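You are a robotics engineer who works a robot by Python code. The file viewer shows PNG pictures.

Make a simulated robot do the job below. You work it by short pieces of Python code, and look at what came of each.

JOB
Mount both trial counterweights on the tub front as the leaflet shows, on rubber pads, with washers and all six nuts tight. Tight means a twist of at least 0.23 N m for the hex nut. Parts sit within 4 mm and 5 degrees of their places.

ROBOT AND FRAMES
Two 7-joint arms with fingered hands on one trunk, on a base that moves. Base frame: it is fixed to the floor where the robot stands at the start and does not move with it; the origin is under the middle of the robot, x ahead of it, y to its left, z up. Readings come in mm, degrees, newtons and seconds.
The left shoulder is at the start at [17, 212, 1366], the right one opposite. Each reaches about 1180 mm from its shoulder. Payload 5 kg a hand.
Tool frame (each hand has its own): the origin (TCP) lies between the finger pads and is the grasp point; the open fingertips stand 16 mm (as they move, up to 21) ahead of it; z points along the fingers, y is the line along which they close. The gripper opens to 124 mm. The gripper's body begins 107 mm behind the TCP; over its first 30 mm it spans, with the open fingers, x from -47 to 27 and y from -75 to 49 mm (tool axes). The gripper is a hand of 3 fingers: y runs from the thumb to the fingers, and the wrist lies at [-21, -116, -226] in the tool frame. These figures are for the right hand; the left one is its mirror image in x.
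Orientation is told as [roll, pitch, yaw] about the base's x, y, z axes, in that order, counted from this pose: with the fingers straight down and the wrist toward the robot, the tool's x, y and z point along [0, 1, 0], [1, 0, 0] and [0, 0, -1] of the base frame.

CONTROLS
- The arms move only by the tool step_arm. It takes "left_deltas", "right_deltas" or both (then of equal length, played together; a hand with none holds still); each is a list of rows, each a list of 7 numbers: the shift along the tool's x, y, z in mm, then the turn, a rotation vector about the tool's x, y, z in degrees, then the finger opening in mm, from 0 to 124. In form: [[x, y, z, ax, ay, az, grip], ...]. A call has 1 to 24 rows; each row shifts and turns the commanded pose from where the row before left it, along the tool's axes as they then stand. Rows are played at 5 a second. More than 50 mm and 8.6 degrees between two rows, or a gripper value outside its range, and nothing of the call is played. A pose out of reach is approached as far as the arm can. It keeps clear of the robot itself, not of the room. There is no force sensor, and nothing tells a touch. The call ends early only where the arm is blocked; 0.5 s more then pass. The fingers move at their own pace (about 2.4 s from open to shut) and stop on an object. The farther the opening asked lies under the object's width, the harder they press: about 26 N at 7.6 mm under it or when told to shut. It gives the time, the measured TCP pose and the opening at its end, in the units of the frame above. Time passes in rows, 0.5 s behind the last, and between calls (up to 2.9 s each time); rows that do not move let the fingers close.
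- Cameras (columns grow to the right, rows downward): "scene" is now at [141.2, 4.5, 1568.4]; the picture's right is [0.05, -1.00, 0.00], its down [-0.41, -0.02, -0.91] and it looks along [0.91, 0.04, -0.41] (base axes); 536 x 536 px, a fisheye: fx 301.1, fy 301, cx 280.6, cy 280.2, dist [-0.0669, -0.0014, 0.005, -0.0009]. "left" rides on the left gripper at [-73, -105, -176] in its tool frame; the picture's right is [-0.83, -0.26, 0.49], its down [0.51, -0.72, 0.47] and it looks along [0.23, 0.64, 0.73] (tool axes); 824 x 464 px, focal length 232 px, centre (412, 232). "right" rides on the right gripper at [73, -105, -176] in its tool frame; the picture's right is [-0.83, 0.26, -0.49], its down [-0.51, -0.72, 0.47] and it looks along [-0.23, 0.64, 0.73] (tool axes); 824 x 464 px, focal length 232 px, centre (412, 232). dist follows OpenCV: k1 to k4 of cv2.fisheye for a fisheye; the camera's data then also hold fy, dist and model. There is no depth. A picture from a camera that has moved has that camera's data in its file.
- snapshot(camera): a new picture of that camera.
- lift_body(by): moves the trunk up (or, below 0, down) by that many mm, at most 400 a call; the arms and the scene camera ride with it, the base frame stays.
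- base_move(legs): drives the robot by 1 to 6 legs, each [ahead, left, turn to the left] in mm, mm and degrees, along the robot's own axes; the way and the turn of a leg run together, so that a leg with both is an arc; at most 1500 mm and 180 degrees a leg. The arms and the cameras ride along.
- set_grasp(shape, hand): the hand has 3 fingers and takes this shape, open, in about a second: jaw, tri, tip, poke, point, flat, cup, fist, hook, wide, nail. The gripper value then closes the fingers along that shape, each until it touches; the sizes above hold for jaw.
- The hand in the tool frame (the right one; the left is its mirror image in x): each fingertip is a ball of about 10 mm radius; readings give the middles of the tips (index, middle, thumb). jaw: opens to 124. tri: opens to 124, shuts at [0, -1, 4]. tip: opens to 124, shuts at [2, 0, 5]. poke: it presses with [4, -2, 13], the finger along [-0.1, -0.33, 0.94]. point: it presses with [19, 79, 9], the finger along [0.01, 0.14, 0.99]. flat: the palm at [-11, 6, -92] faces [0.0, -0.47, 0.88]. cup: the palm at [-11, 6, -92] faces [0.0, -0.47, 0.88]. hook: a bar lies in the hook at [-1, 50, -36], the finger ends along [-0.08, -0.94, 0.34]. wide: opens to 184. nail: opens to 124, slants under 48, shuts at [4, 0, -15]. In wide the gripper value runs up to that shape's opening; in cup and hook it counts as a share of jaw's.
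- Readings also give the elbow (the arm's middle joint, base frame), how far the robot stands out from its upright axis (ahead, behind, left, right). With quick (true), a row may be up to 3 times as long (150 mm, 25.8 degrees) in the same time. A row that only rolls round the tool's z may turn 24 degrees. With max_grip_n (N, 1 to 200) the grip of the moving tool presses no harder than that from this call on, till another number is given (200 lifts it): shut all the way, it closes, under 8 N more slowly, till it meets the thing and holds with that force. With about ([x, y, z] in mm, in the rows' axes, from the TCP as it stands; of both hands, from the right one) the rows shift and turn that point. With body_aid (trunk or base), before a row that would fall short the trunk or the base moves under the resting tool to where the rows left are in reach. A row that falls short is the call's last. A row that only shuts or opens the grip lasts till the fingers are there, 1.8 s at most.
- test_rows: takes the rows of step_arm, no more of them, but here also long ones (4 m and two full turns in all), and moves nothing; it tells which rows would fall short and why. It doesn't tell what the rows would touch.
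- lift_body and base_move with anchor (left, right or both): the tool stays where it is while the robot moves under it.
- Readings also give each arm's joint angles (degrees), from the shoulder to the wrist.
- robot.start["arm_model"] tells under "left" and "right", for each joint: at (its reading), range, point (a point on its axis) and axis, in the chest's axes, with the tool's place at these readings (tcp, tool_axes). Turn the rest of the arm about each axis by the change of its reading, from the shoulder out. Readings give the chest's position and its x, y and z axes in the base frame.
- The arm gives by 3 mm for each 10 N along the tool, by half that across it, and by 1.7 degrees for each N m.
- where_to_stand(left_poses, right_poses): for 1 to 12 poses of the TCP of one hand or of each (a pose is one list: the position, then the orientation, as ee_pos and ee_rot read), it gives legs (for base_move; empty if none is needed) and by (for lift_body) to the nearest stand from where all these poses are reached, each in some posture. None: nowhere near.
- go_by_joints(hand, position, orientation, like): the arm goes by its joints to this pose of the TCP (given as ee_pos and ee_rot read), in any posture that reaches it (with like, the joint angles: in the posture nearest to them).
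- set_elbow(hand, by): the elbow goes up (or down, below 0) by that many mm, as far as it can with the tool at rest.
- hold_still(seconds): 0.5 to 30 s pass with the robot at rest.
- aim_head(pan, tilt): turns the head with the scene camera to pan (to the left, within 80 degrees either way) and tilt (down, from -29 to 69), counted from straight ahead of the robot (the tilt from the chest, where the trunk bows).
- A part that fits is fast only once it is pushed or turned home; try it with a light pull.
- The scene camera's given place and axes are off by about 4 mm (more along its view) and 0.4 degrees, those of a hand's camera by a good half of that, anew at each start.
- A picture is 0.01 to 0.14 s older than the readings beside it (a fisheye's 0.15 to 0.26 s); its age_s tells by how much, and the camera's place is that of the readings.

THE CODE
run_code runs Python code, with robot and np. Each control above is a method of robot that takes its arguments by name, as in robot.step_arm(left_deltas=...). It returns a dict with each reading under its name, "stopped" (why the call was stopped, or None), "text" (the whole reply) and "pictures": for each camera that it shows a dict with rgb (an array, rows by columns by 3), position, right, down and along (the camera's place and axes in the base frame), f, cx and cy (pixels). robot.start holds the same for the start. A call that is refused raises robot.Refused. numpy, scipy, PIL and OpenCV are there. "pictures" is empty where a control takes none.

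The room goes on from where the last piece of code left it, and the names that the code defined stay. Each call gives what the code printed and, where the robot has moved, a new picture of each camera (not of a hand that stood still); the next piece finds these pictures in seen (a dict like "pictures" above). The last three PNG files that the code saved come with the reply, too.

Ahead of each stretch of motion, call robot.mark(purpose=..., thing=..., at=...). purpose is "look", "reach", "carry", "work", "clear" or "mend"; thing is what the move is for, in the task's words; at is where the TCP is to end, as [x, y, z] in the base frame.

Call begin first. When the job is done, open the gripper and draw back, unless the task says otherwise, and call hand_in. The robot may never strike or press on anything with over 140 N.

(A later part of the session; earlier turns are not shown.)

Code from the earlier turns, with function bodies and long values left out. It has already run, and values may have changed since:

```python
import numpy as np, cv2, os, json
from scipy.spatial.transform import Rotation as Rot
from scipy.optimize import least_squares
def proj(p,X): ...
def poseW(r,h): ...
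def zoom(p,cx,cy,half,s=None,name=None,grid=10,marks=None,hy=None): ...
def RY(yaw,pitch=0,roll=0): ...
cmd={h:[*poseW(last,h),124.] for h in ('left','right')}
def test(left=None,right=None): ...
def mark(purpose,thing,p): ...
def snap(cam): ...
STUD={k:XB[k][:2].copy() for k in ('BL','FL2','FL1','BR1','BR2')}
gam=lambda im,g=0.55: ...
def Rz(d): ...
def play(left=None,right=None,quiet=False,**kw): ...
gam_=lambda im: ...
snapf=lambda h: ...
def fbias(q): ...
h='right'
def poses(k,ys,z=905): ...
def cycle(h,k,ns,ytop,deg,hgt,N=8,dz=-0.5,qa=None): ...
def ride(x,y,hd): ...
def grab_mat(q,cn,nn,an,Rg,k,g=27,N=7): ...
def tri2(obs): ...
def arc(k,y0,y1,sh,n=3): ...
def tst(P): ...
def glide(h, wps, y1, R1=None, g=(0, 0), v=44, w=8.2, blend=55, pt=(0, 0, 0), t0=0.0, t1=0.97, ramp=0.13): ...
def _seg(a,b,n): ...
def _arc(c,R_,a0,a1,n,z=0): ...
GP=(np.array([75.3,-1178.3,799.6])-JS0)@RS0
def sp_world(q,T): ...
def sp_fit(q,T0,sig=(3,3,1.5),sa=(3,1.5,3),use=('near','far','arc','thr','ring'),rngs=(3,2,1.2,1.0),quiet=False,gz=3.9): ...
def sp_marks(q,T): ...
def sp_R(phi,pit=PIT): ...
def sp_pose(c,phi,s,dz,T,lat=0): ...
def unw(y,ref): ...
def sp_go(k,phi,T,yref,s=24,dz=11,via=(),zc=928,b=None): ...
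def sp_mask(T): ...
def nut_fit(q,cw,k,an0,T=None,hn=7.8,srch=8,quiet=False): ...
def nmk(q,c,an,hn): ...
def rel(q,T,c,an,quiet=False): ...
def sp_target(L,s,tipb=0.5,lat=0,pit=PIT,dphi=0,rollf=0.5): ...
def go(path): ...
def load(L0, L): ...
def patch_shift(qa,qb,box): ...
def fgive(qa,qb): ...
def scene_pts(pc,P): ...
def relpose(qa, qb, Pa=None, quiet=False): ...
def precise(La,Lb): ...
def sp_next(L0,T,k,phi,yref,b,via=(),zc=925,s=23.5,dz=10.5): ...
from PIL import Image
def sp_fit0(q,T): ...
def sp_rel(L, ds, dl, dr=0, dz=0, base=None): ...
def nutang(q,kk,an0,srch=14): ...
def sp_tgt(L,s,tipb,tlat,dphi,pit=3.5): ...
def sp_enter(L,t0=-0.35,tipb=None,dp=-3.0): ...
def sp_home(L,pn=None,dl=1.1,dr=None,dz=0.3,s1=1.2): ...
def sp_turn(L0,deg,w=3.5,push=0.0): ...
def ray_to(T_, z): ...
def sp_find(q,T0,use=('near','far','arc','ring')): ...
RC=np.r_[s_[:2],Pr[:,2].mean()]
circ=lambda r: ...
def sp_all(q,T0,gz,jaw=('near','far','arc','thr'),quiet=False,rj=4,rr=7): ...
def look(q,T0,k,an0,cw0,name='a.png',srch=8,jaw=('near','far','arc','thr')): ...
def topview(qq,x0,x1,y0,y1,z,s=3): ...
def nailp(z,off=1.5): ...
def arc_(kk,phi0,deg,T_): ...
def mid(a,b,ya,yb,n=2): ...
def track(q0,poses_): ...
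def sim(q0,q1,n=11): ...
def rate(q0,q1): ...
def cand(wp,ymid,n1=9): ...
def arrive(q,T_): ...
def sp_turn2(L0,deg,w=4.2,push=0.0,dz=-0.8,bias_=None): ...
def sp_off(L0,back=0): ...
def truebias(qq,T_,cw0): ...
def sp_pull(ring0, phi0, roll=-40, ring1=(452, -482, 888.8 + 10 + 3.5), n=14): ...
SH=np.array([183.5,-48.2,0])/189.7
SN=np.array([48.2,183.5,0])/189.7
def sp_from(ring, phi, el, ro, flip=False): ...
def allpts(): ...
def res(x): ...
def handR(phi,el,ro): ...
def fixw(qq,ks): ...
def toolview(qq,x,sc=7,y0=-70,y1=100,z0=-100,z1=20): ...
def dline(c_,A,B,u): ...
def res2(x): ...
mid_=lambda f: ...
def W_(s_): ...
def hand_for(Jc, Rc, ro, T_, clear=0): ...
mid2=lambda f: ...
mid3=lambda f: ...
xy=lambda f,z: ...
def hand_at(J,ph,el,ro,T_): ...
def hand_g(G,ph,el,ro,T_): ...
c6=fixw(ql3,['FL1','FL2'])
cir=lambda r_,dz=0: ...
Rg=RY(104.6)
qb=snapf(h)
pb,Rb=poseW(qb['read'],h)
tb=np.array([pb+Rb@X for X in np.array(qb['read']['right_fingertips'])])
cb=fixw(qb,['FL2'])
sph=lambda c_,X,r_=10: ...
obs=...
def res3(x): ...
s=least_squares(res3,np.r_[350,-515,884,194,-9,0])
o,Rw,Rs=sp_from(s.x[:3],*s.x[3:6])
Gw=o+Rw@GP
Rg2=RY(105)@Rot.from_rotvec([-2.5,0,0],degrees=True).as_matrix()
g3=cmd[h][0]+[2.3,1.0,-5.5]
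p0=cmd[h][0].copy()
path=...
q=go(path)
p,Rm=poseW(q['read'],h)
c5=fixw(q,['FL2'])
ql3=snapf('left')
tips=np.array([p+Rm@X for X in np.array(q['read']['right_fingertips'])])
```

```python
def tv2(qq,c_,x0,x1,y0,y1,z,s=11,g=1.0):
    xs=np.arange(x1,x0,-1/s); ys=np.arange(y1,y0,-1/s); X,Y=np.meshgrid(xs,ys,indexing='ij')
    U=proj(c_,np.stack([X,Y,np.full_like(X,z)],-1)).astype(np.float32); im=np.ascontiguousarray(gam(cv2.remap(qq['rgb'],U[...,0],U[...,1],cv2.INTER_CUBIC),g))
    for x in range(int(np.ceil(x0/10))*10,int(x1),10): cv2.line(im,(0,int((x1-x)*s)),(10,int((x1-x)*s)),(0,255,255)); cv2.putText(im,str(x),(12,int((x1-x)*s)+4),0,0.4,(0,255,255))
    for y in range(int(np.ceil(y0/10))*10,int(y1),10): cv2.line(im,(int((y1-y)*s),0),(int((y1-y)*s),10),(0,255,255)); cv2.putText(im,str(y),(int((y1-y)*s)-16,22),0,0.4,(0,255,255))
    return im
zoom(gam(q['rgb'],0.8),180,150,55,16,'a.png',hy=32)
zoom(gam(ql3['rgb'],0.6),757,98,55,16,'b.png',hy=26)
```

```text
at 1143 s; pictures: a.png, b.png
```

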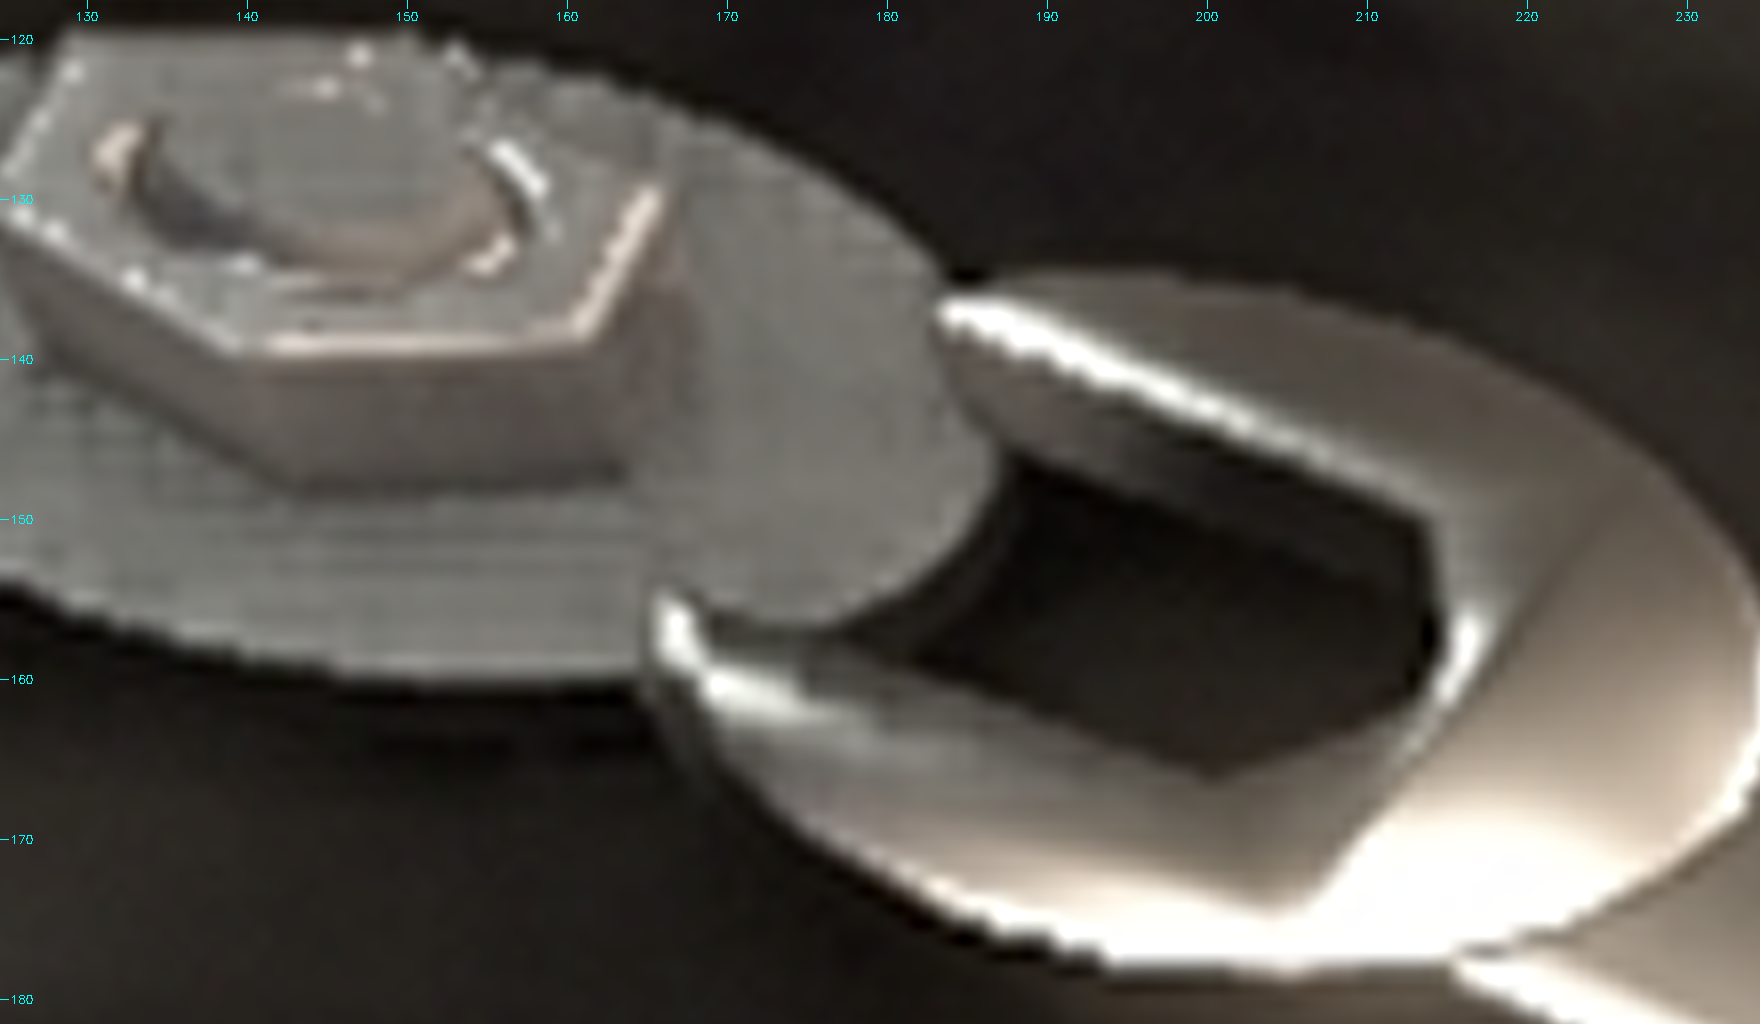

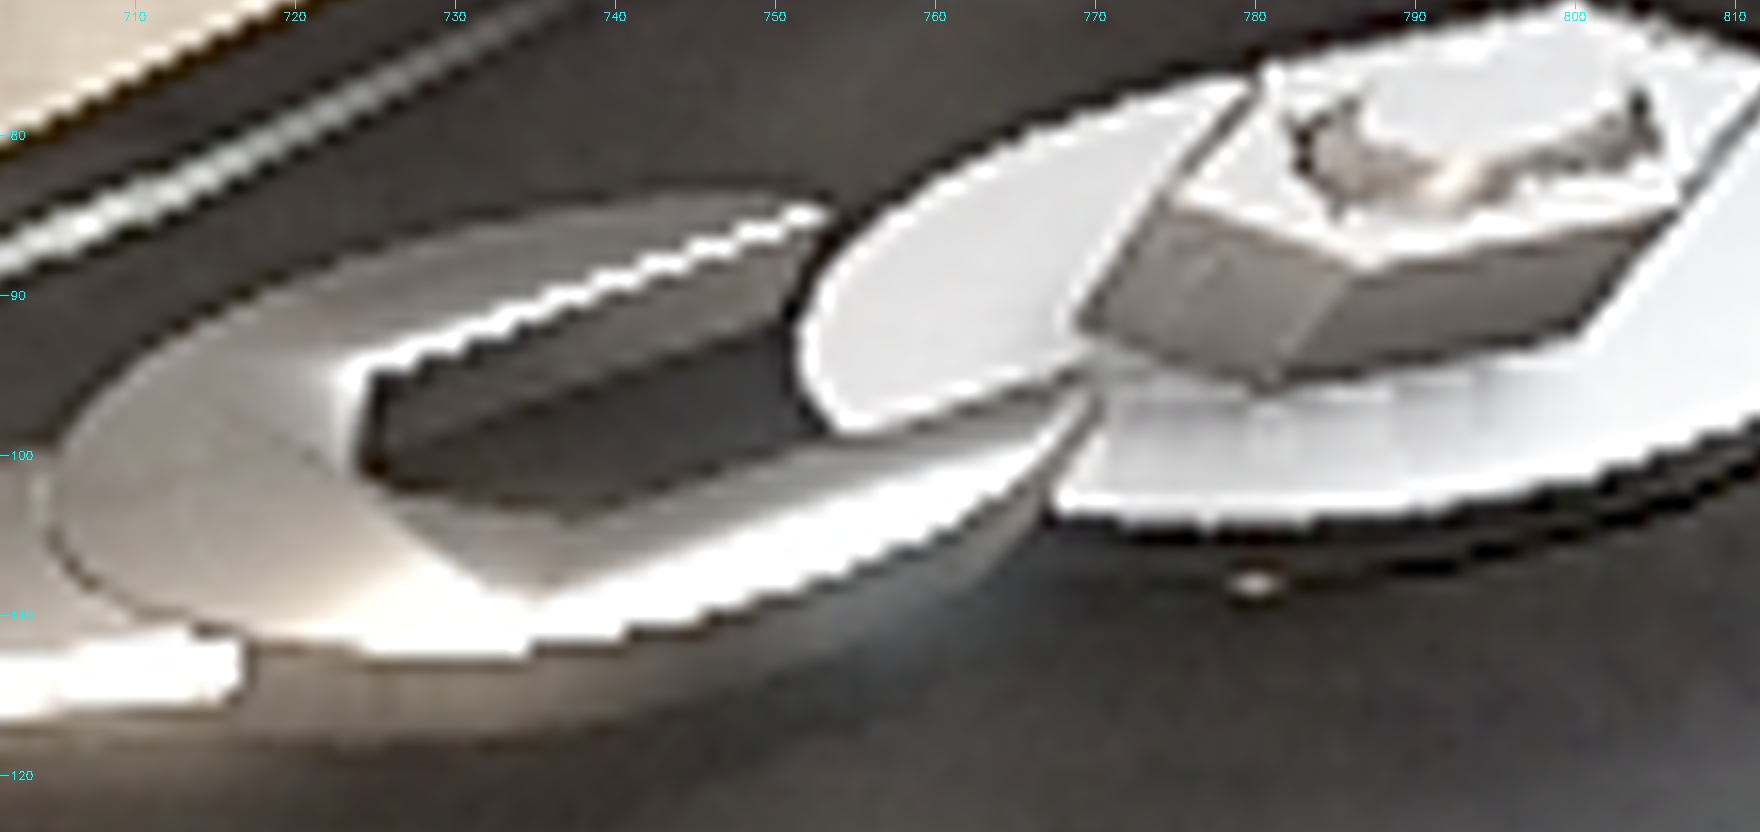

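```python
c5=fixw(q,['FL2']); c6=fixw(ql3,['FL2','BL'])
def nutfit(nobs,x0=(146.8,-574.4,14,7.7)):
    # nobs: (camera, corner index, top?, pixel); corner i lies at azimuth an+60*i
    def f(x): return np.concatenate([proj(c_,np.array([x[0]+9.7*np.cos(np.radians(x[2]+60*i)),x[1]+9.7*np.sin(np.radians(x[2]+60*i)),891.9+x[3]*tp]))-u_ for c_,i,tp,u_ in nobs])
    s_=least_squares(f,x0); print('nut',s_.x.round(2),s_.fun.round(1).tolist()); return s_.x
nutfit([(c6,0,0,(768.8,92)),(c6,1,0,(780,96)),(c6,2,0,(800.3,92.8)),(c6,0,1,(774.5,83.7)),(c6,1,1,(786.3,88.2)),(c6,2,1,(806.7,84.7))])
nutfit([(c5,0,0,(164,147.3)),(c5,-1,0,(142.5,148.2)),(c5,0,1,(161.2,139)),(c5,-1,1,(139,139.7)),(c5,1,1,(166,129))])
obs=[(c6,[12.9,-8.8,0],(770.5,94.5)),(c6,[12.9,8.8,0],(753.3,85.2)),(c6,[12.9,8.8,-6.9],(750,91.3)),(c6,[-4.9,8.8,0],(725,95)),(c6,[-4.9,-8.8,0],(738,103.8)),(c5,[-4.9,8.8,0],(200.3,166.3)),(c5,[-4.9,-8.8,0],(213.8,150.3)),(c5,[12.9,8.8,0],(166,154.5)),(c5,[12.9,-8.8,0],(183.3,137.8)),(c5,[12.9,-8.8,-6.9],(186,144.8)),(c5,RC,(417.7,281.8))]
def res3(x):
    o,Rw,_=sp_from(x[:3],*x[3:6]); e=[proj(c_,o+Rw@np.array(P,float))-u_ for c_,P,u_ in obs]
    def L(sg,z,a=60,b=165): return o+Rw@(-SH*a+SN*sg*W_(a)+[0,0,z]),o+Rw@(-SH*b+SN*sg*W_(b)+[0,0,z])
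    e.append([dline(c6,*L(-1,-1.5),(545,144)),dline(c6,*L(-1,-1.5),(650,123)),((o+Rw@(-SH*105+[0,0,-3.4]))[2]-891.3)*3])
    return np.concatenate(e)
s=least_squares(res3,np.r_[354,-515,894,194,-1,0]); print(s.x,s.fun.round(1).tolist())
o,Rw,Rs=sp_from(s.x[:3],*s.x[3:6]); Gw=o+Rw@GP; print('jaw',o,'GP',Gw,'ring in tool',Rm.T@(o+Rw@[-183.5,48.2,-3.3]-p))
for sg in (1,-1): X=o+Rw@[12.9,sg*8.8,-6.9]; print(X.round(1),np.linalg.norm(X[:2]-STUD['FL1']).round(1))
```

```text
right FL2 [-0.5  0.2 -0. ]
[ 0.3 -0.  -0.1 -0.  -0.  -0. ]
left FL2 [ 2.   2.8 -0. ]
left BL [ 0.4  2.  -0. ]
[-1.4 -0.1  1.4 -0.1  0.1 -0. ]
nut [ 146.3 -575.5   11.2    7.6] [-0.0, -0.4, 0.4, 0.3, -0.1, 0.3, -0.3, -0.1, -0.0, 0.0, 0.1, -0.0]
nut [ 146.2 -574.6   12.4    7.3] [-0.4, -0.0, 0.3, 0.1, -0.3, -0.1, 0.3, -0.2, 0.0, 0.3]
[ 356.3 -513.8  893.1  195.    -1.9   -2.8] [-1.7, 0.0, 0.4, -0.1, -0.1, 0.9, -0.0, -0.2, 0.1, 0.5, 0.0, -0.3, -0.1, -0.9, 0.6, -0.6, -0.6, -0.5, -1.5, -0.3, 1.5, 0.0, -1.2, 0.1, -0.9]
jaw [ 173.1 -562.8  897.9] GP [ 255.9 -539.6  891.9] ring in tool [-5.3 -0.   0. ]
[ 165.9 -576.5  890.7] 19.2
[ 157.2 -561.2  891.7] 16.8
at 1143 s; pictures: none, as the robot has not moved
```

```python
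g4=cmd[h][0]+Rg2@[-2.3,-0.5,0]+[0,0,-1.3]; GR=21.5
r=play(right=[[g4,Rg2,30],[g4,Rg2,GR]],quiet=True,max_grip_n=12); q=snapf(h); p,Rm=poseW(r,h); print(r['t'],r['right_grip_width'],r['right_fingertips'],p.round(1),fbias(q)); ql3=snapf('left')
zoom(gam(q['rgb'],0.9),412,275,40,20,'a.png',hy=24)
zoom(gam(q['rgb'],0.8),180,150,55,16,'b.png',hy=32)
zoom(gam(ql3['rgb'],0.6),757,98,55,16,'c.png',hy=26)
```

```text
1143.8 22.7 [[8.6, 18.4, 4.1], [-15.5, 21.2, 5.3], [-0.4, -19.8, 3.4]] [ 352.8 -514.6  886.1] [ 0.6 -1.3  0.4]
at 1144 s; pictures: scene, right, a.png, b.png, c.png
```

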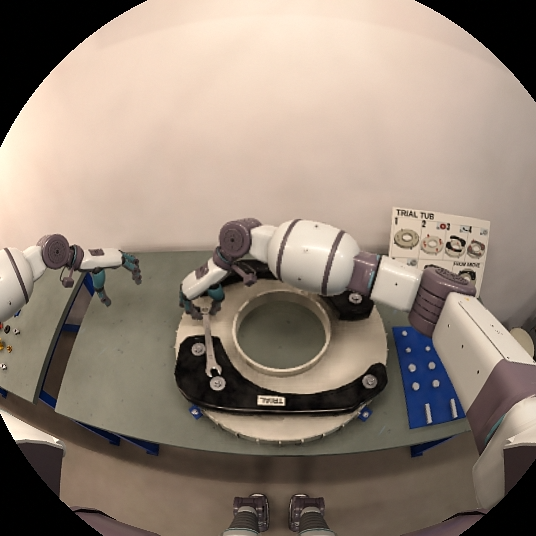

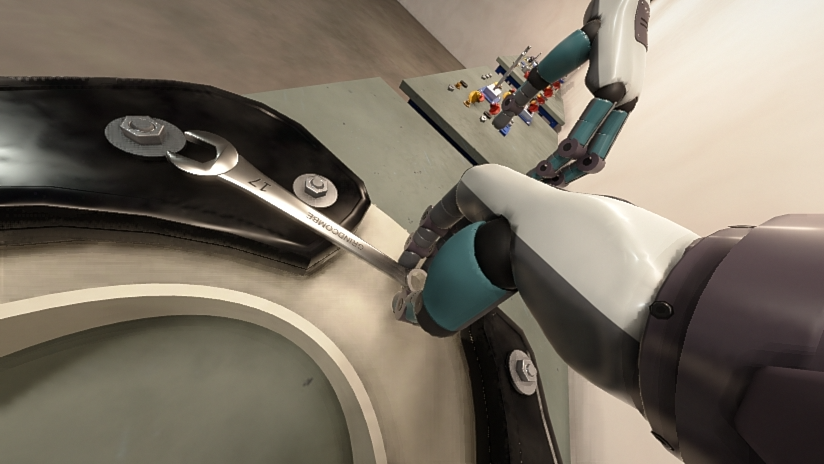

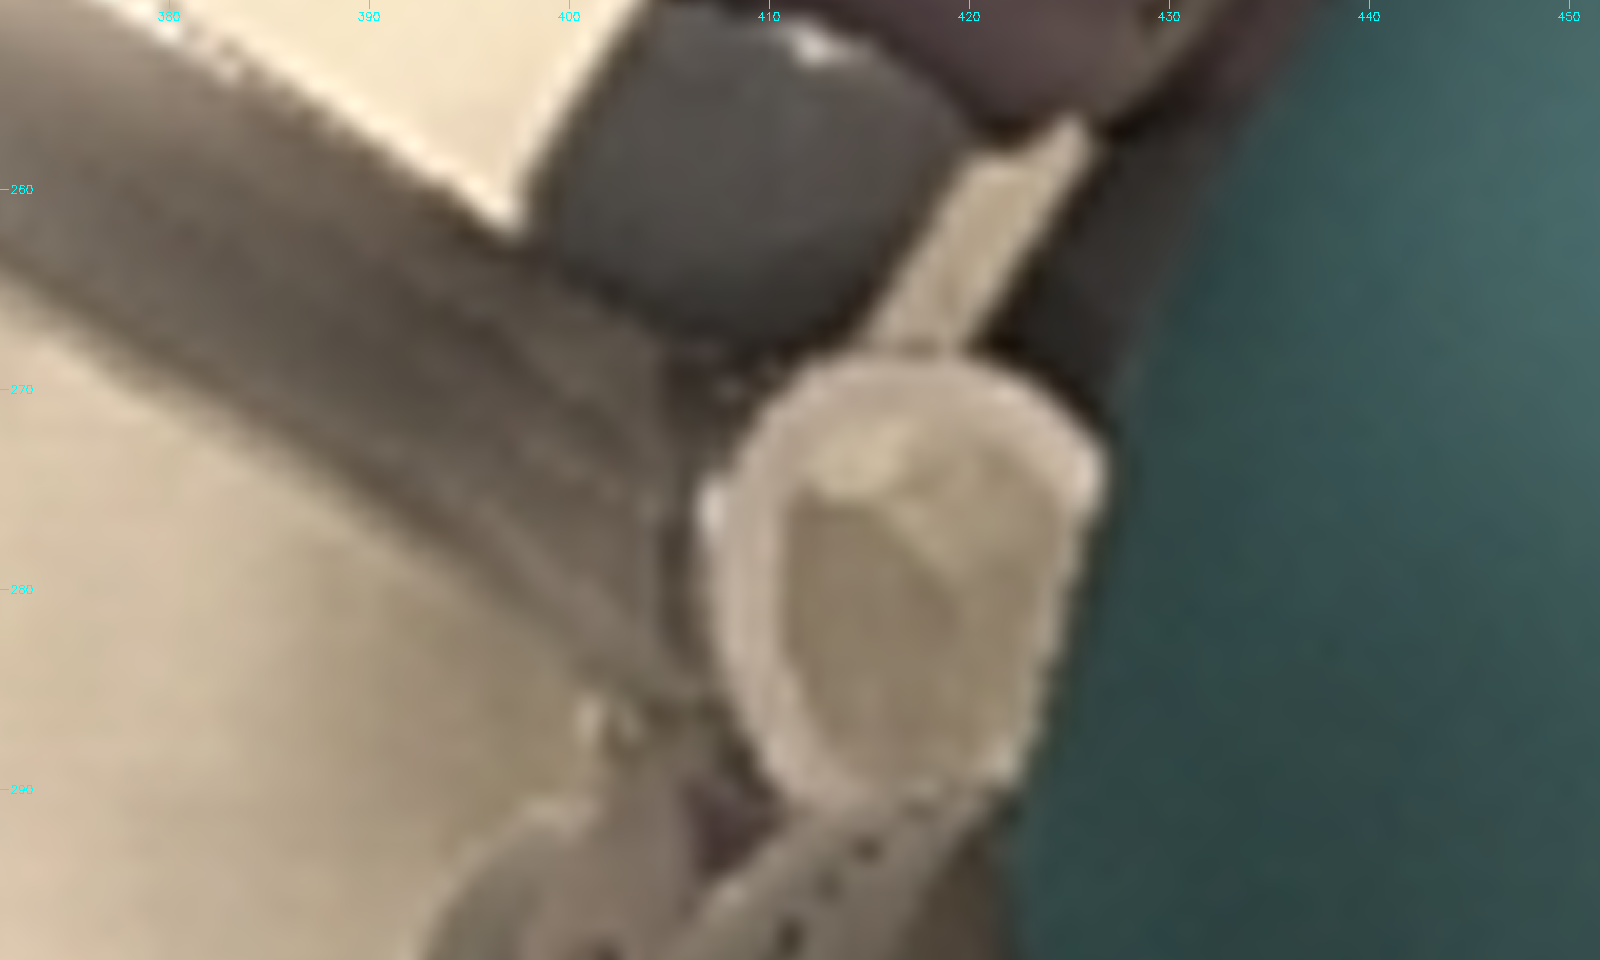

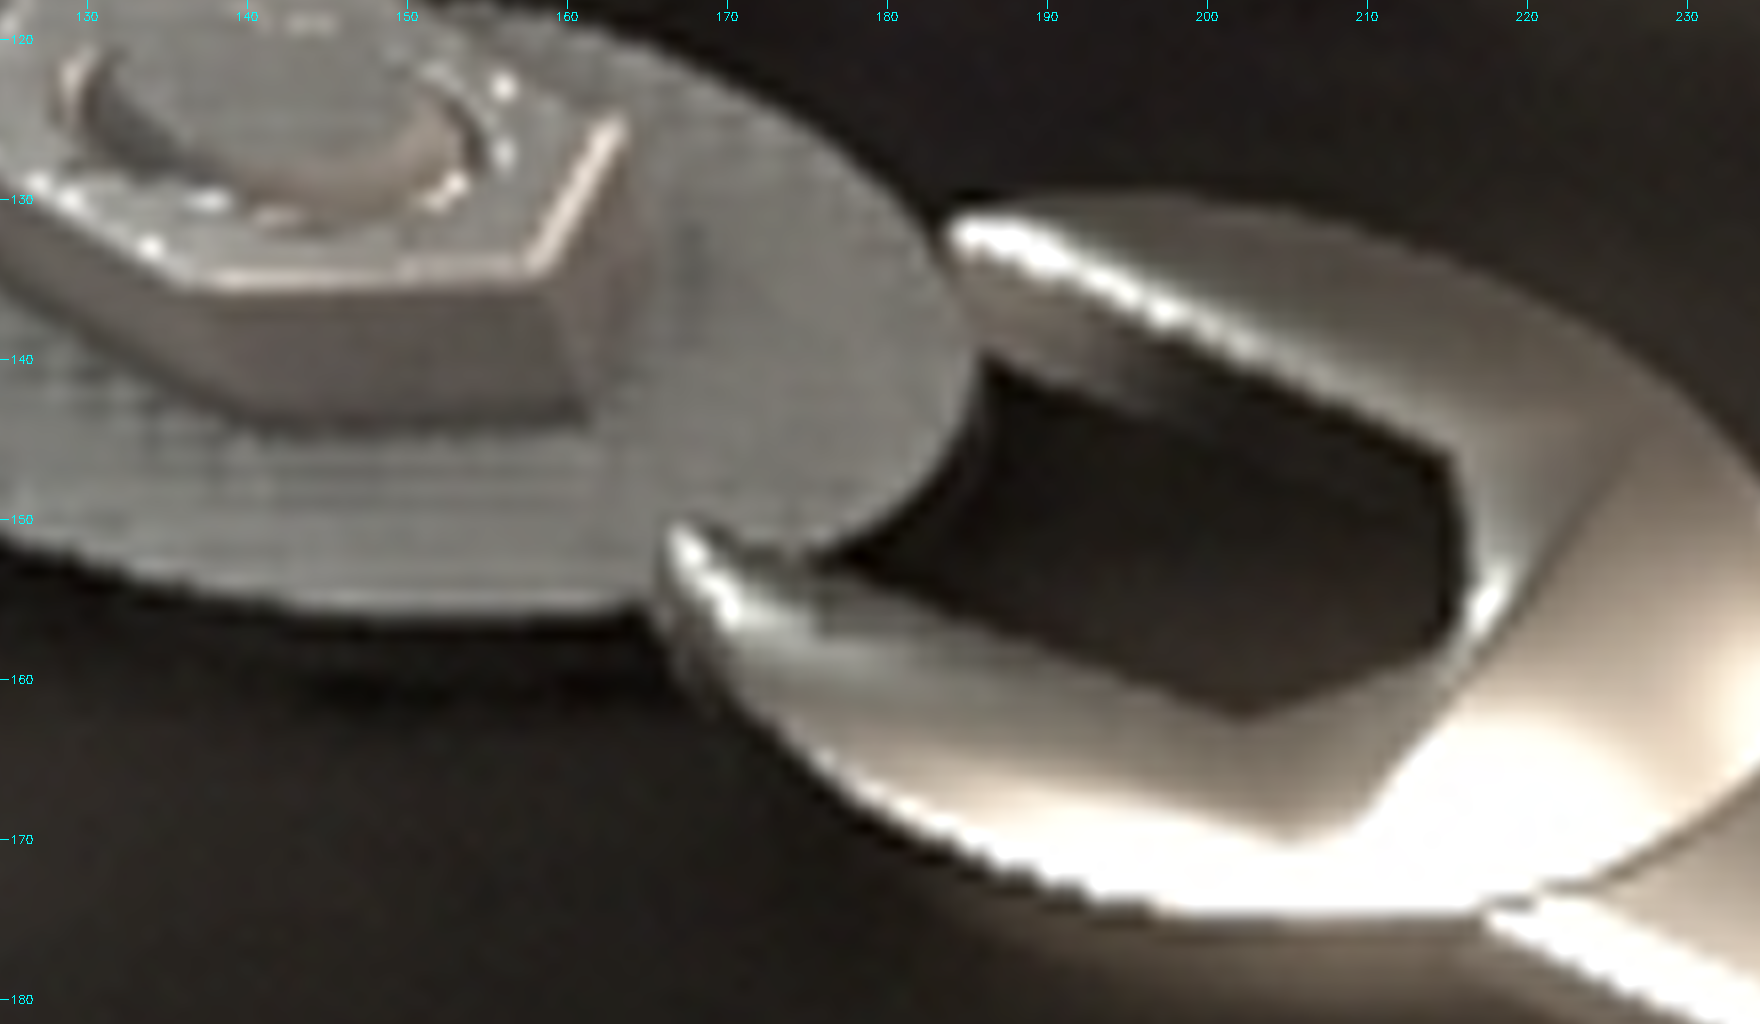

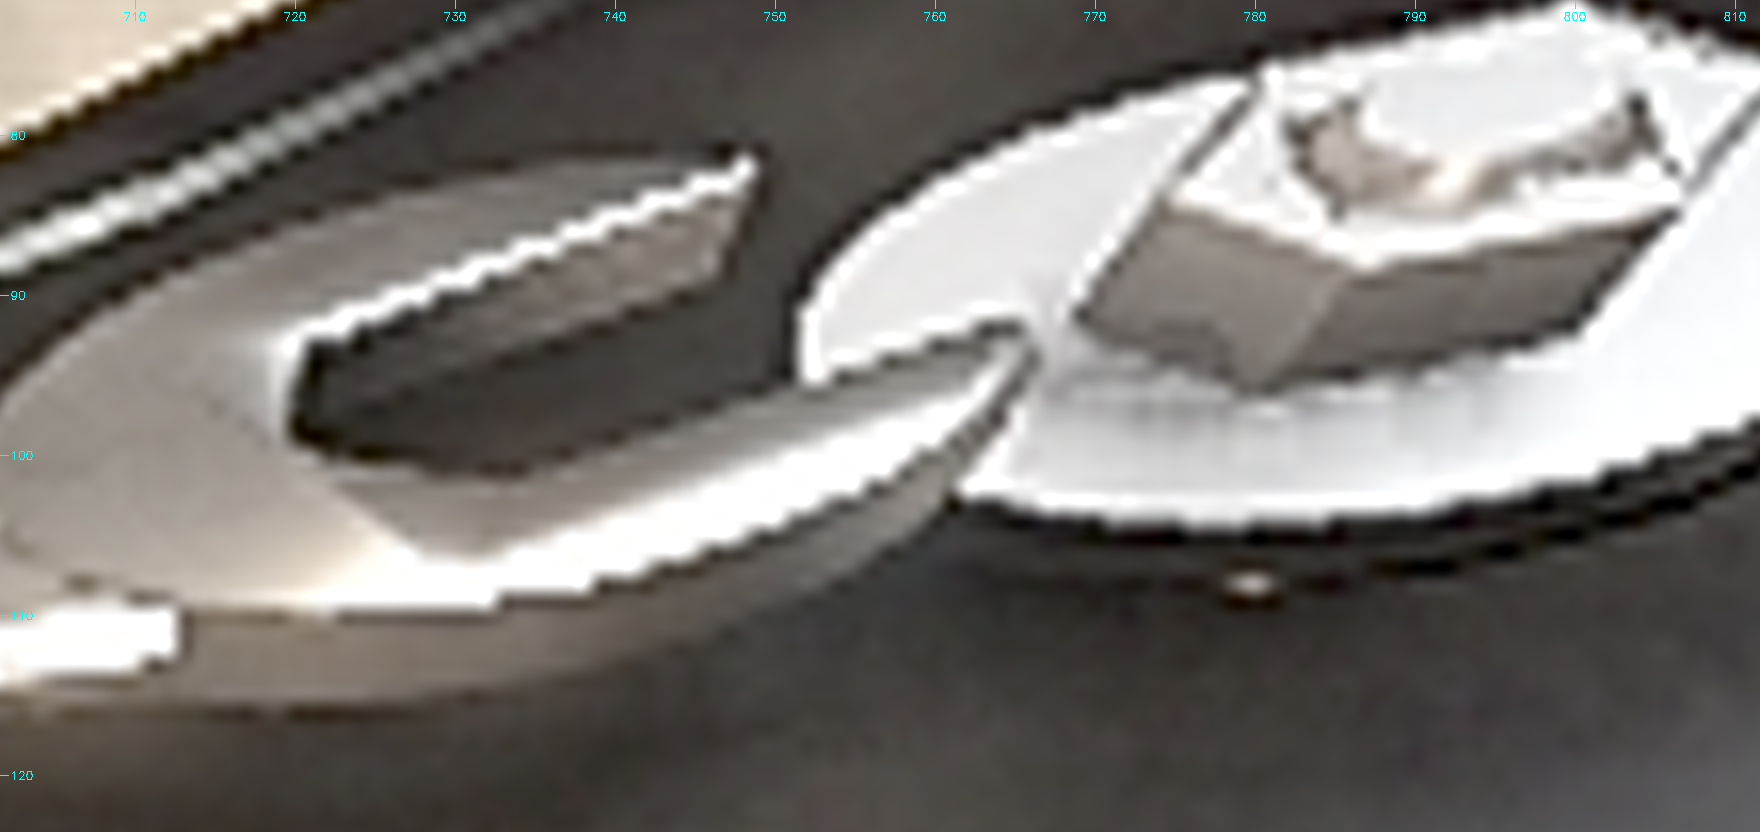

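```python
c5=fixw(q,['FL2']); c6=fixw(ql3,['FL2','BL'])
NC=np.array([146.3,-575.0]); AN=192.0
def fit2(obs,x0,pri=None):
    def f(x):
        o,Rw,_=sp_from(x[:3],*x[3:6]); e=[proj(c_,o+Rw@np.array(P,float))-u_ for c_,P,u_ in obs]
        if pri is not None: e.append(np.atleast_1d(pri(o,Rw,x)))
        return np.concatenate(e)
    s_=least_squares(f,x0); o,Rw,_=sp_from(s_.x[:3],*s_.x[3:6]); print(s_.x.round(1),'rms',np.sqrt((s_.fun**2).mean()).round(2),'jaw',o.round(1),'ring in tool',(Rm.T@(o+Rw@[-183.5,48.2,-3.3]-p)).round(1)); nf(o,Rw); return s_.x,o,Rw
def nf(o,Rw):
    U=Rz(AN)[:2,0]; V=-Rz(AN)[:2,1]; ax_=np.degrees(np.arctan2(Rw[1,0],Rw[0,0]))%360
    out=[]
    for nm,P in (('origin',[0,0,-6.9]),('far tip',[12.9,-8.8,-6.9]),('near tip',[12.9,8.8,-6.9])):
        X=o+Rw@P; out.append('%s u %.1f v %.1f z %.1f'%(nm,(X[:2]-NC)@U,(X[:2]-NC)@V,X[2]-891.9))
    print('axis %.1f;'%ax_,'; '.join(out))
obs=[(c6,[12.9,-8.8,0],(765.5,92)),(c6,[12.9,8.8,0],(749,82)),(c6,[12.9,8.8,-6.9],(746,88.3)),(c6,[-4.9,8.8,0],(721,93)),(c6,[-4.9,-8.8,0],(733,101.3)),(c5,[-4.9,8.8,0],(202.3,162.3)),(c5,[-4.9,-8.8,0],(215.3,146)),(c5,[12.9,8.8,0],(167,150.3)),(c5,[12.9,-8.8,0],(184,133)),(c5,[12.9,-8.8,-6.9],(186,139.5)),(c5,RC,(419.5,281.4))]
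xs_,o,Rw=fit2(obs,np.r_[358,-514,892,195,-2,0],lambda o,Rw,x:((o+Rw@(-SH*103+[0,0,-3.4]))[2]-891.3)*3)
TE=(Rm.T@(o-p),Rm.T@Rw); b=fbias(q); dR=Rm.T@cmd[h][1]
def tgt(u,v,axis,el,z,ro=None,g=None):
    # far tine's lower inner corner at (u,v) in the nut's frame, z over the washer
    _,Rw_,_=sp_from(np.zeros(3),axis-14.7,el,xs_[5] if ro is None else ro); X=np.r_[NC+u*Rz(AN)[:2,0]-v*Rz(AN)[:2,1],891.9+z]; o_=X-Rw_@[12.9,-8.8,-6.9]; Rh_=Rw_@TE[1].T
    return [o_-Rh_@TE[0]-b,Rh_@dR,GR if g is None else g]
```

```text
right FL2 [-0.1 -0.4 -0. ]
[ 0.1  0.2  0.1  0.  -0.  -0. ]
left FL2 [ 2.   2.8 -0. ]
left BL [ 0.6  2.  -0. ]
[-1.4 -0.2  1.3 -0.1  0.1 -0. ]
[ 359.3 -512.2  890.6  195.4   -3.6   -2.4] rms 0.63 jaw [ 176.6 -562.4  901.1] ring in tool [-6.5  0.9  0.4]
axis 210.1; origin u -31.8 v 6.3 z 2.3; far tip u -16.8 v 10.6 z 3.5; near tip u -22.2 v -6.1 z 2.5
at 1144 s; pictures: none, as the robot has not moved
```

```python
path=[tgt(*x) for x in ((-15,10.7,209.6,-3.6,3.5),(-11,11,207.5,-3.2,3.0),(-7.5,11.2,205,-2.0,1.6),(-5.5,11.3,203.4,-0.6,0.2),(-5.2,11.3,203,0.2,-0.6))]
print([x[0].round(1).tolist() for x in path]); t=test(right=path); assert 'every row' in t['text']
mark('work','hex nut',path[-1][0])
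q=go(path); p,Rm=poseW(q['read'],h); ql3=snapf('left')
def views():
    global c5,c6
    c5=fixw(q,['FL2']); c6=fixw(ql3,['FL2','BL']); u=proj(c5,np.r_[NC+[10,2],896])
    zoom(gam(q['rgb'],0.9),u[0],u[1],50,18,'a.png',hy=28); zoom(gam(ql3['rgb'],0.7),772,92,50,18,'b.png',hy=26); zoom(gam(q['rgb'],0.9),412,277,30,16,'c.png',hy=22)
views()
```

```text
[[350.9, -515.2, 885.8], [348.5, -522.8, 886.7], [346.6, -531.8, 889.5], [345.4, -537.6, 892.9], [345.2, -539.1, 894.9]]
5 rows: every row is in reach
right fingertips at the last pose, as now bent (base frame): [[1146.0, -280.0, 892.0], [1160.0, -259.0, 893.0], [1180.0, -298.0, 892.0]]
t 1145.3 yaw 98.1 g 20.7 [[7.9, 20.3, 5.3], [-15.6, 20.1, 5.3], [0.3, -22.3, 3.8]] bias [ 1.  -1.1  0.8] dyaw -0.18
right FL2 [-0.1  0.   0. ]
[ 0.1  0.  -0.  -0.  -0.  -0. ]
left FL2 [ 2.   2.8 -0. ]
left BL [ 0.7  1.9 -0. ]
[-1.4 -0.2  1.3 -0.1  0.1 -0. ]
at 1145 s; pictures: scene, right, a.png, b.png, c.png
```

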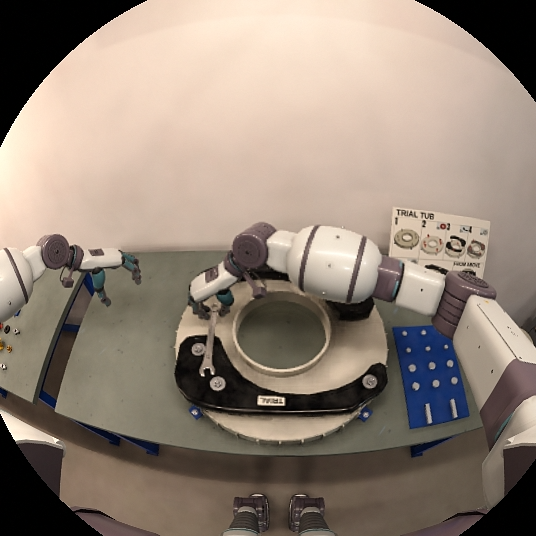

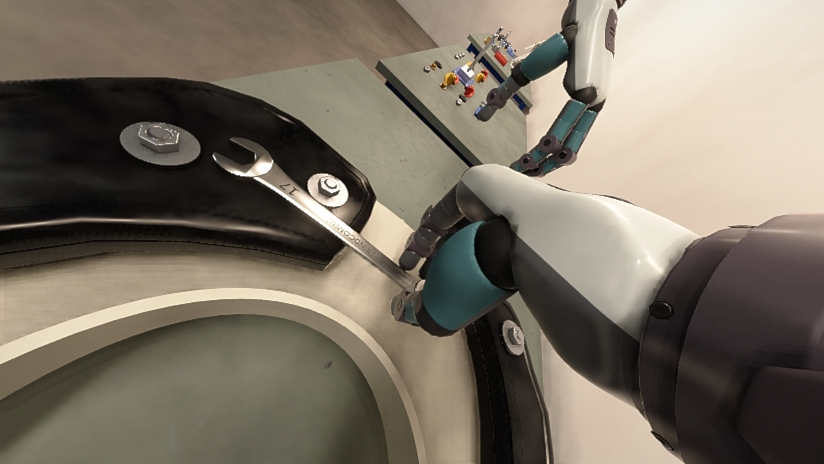

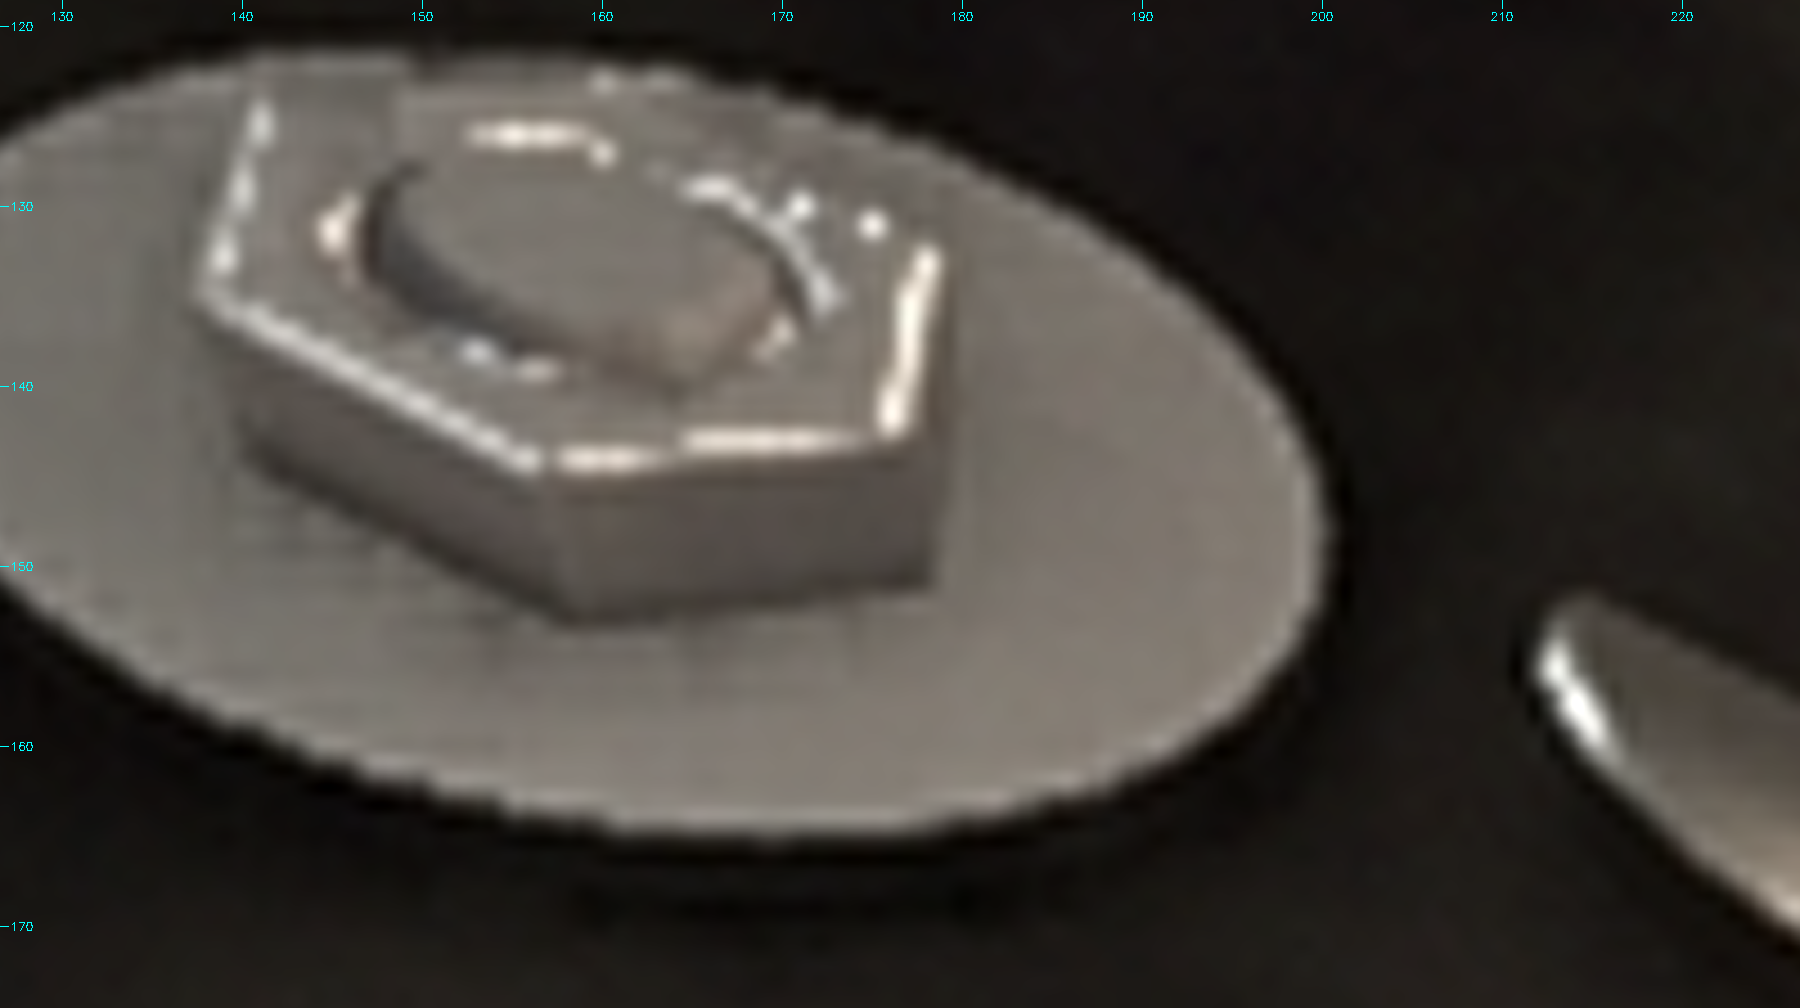

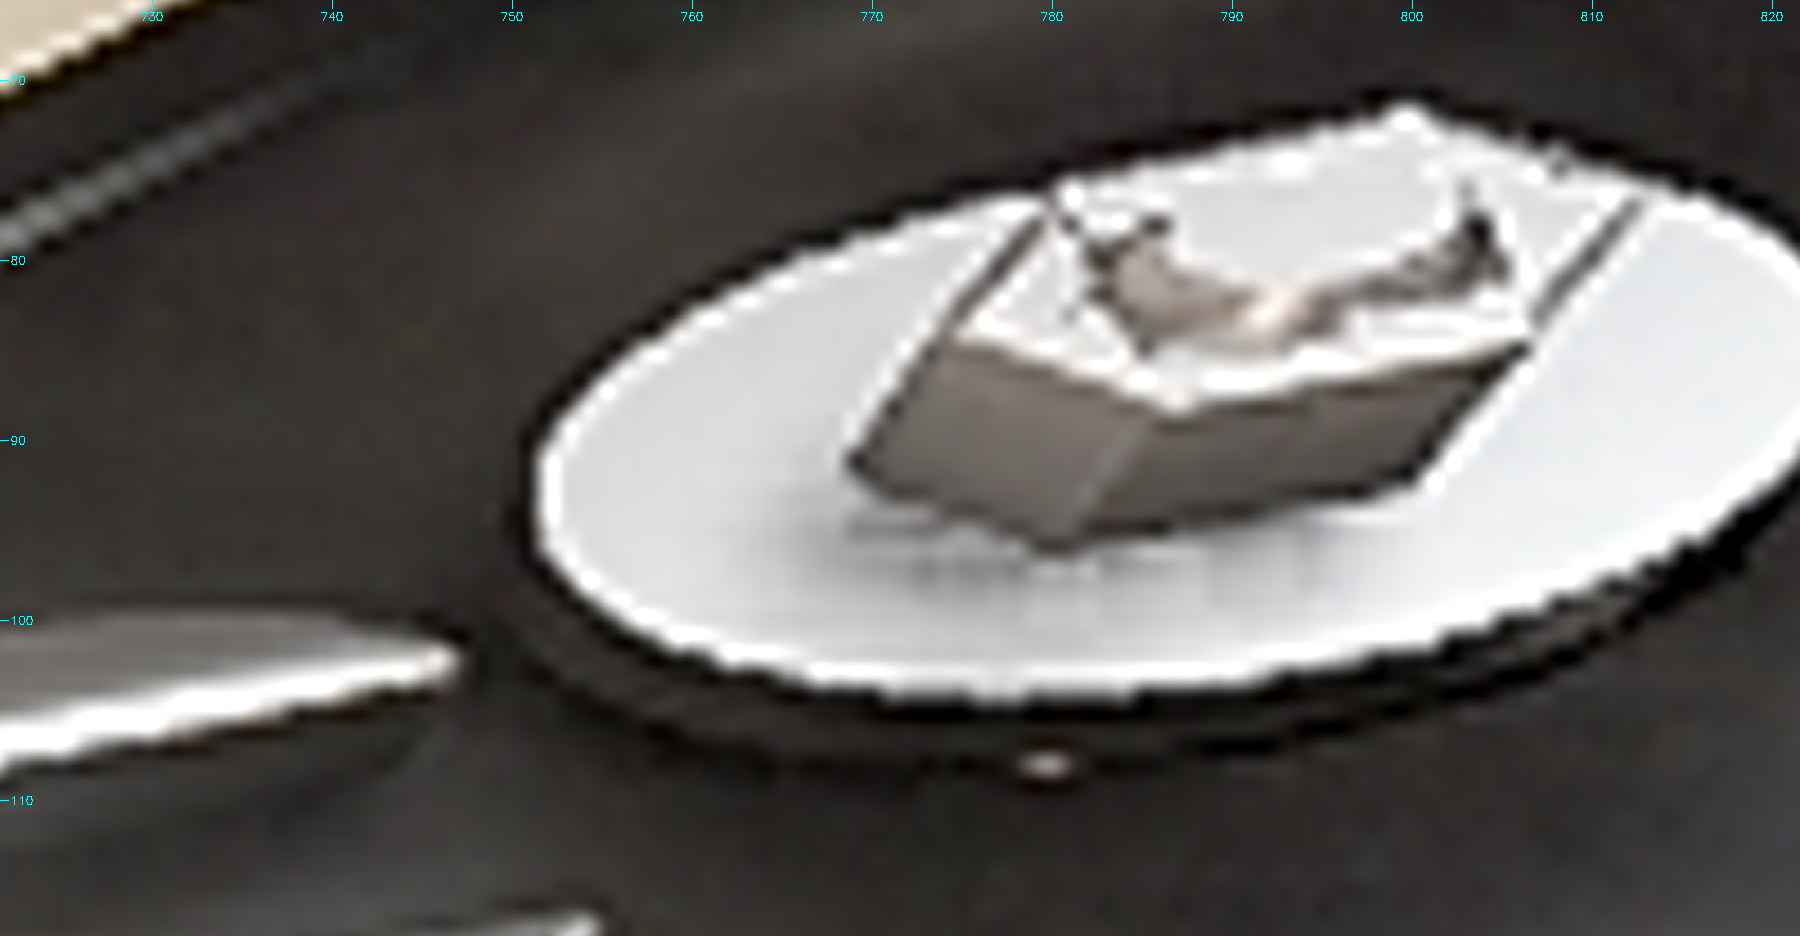

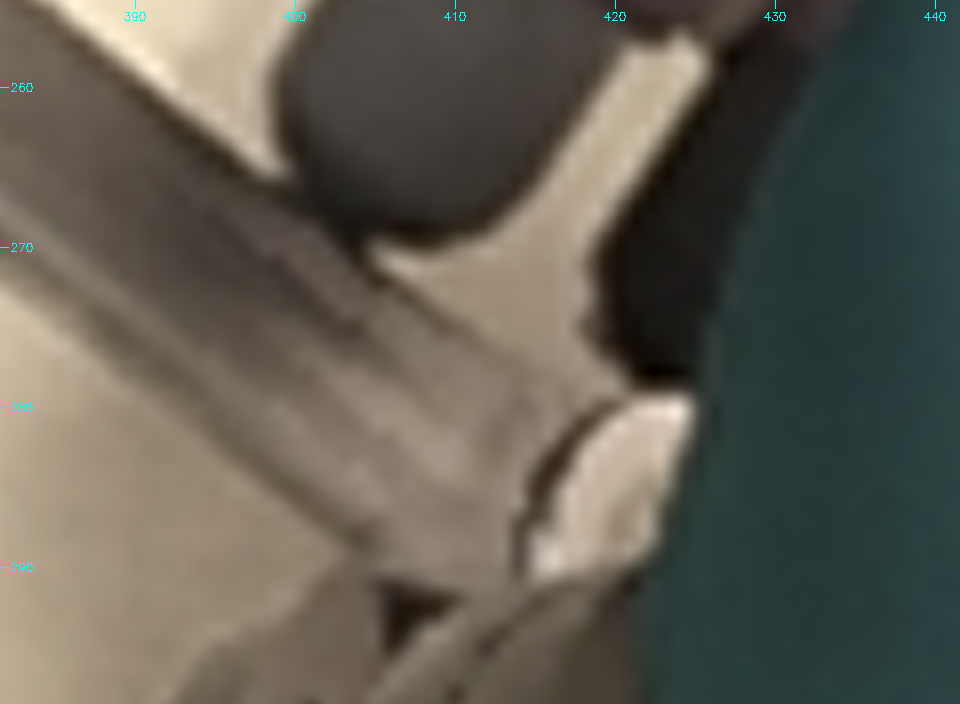

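```python
zoom(gam(q['rgb'],0.8),245,160,45,20,'a.png',hy=28)
zoom(gam(ql3['rgb'],0.8),630,130,140,6,'b.png',hy=45)
qs=snap('scene'); zoom(gam_(qs['rgb']),208,335,50,10,'c.png',hy=50)
tips=np.array([p+Rm@X for X in np.array(q['read']['right_fingertips'])]); print(p.round(1),tips.round(1).tolist())
```

```text
[ 346.2 -540.2  895.7] [[336.0, -520.9, 890.8], [359.2, -517.9, 892.6], [349.3, -562.1, 890.8]]
at 1145 s; pictures: a.png, b.png, c.png
```

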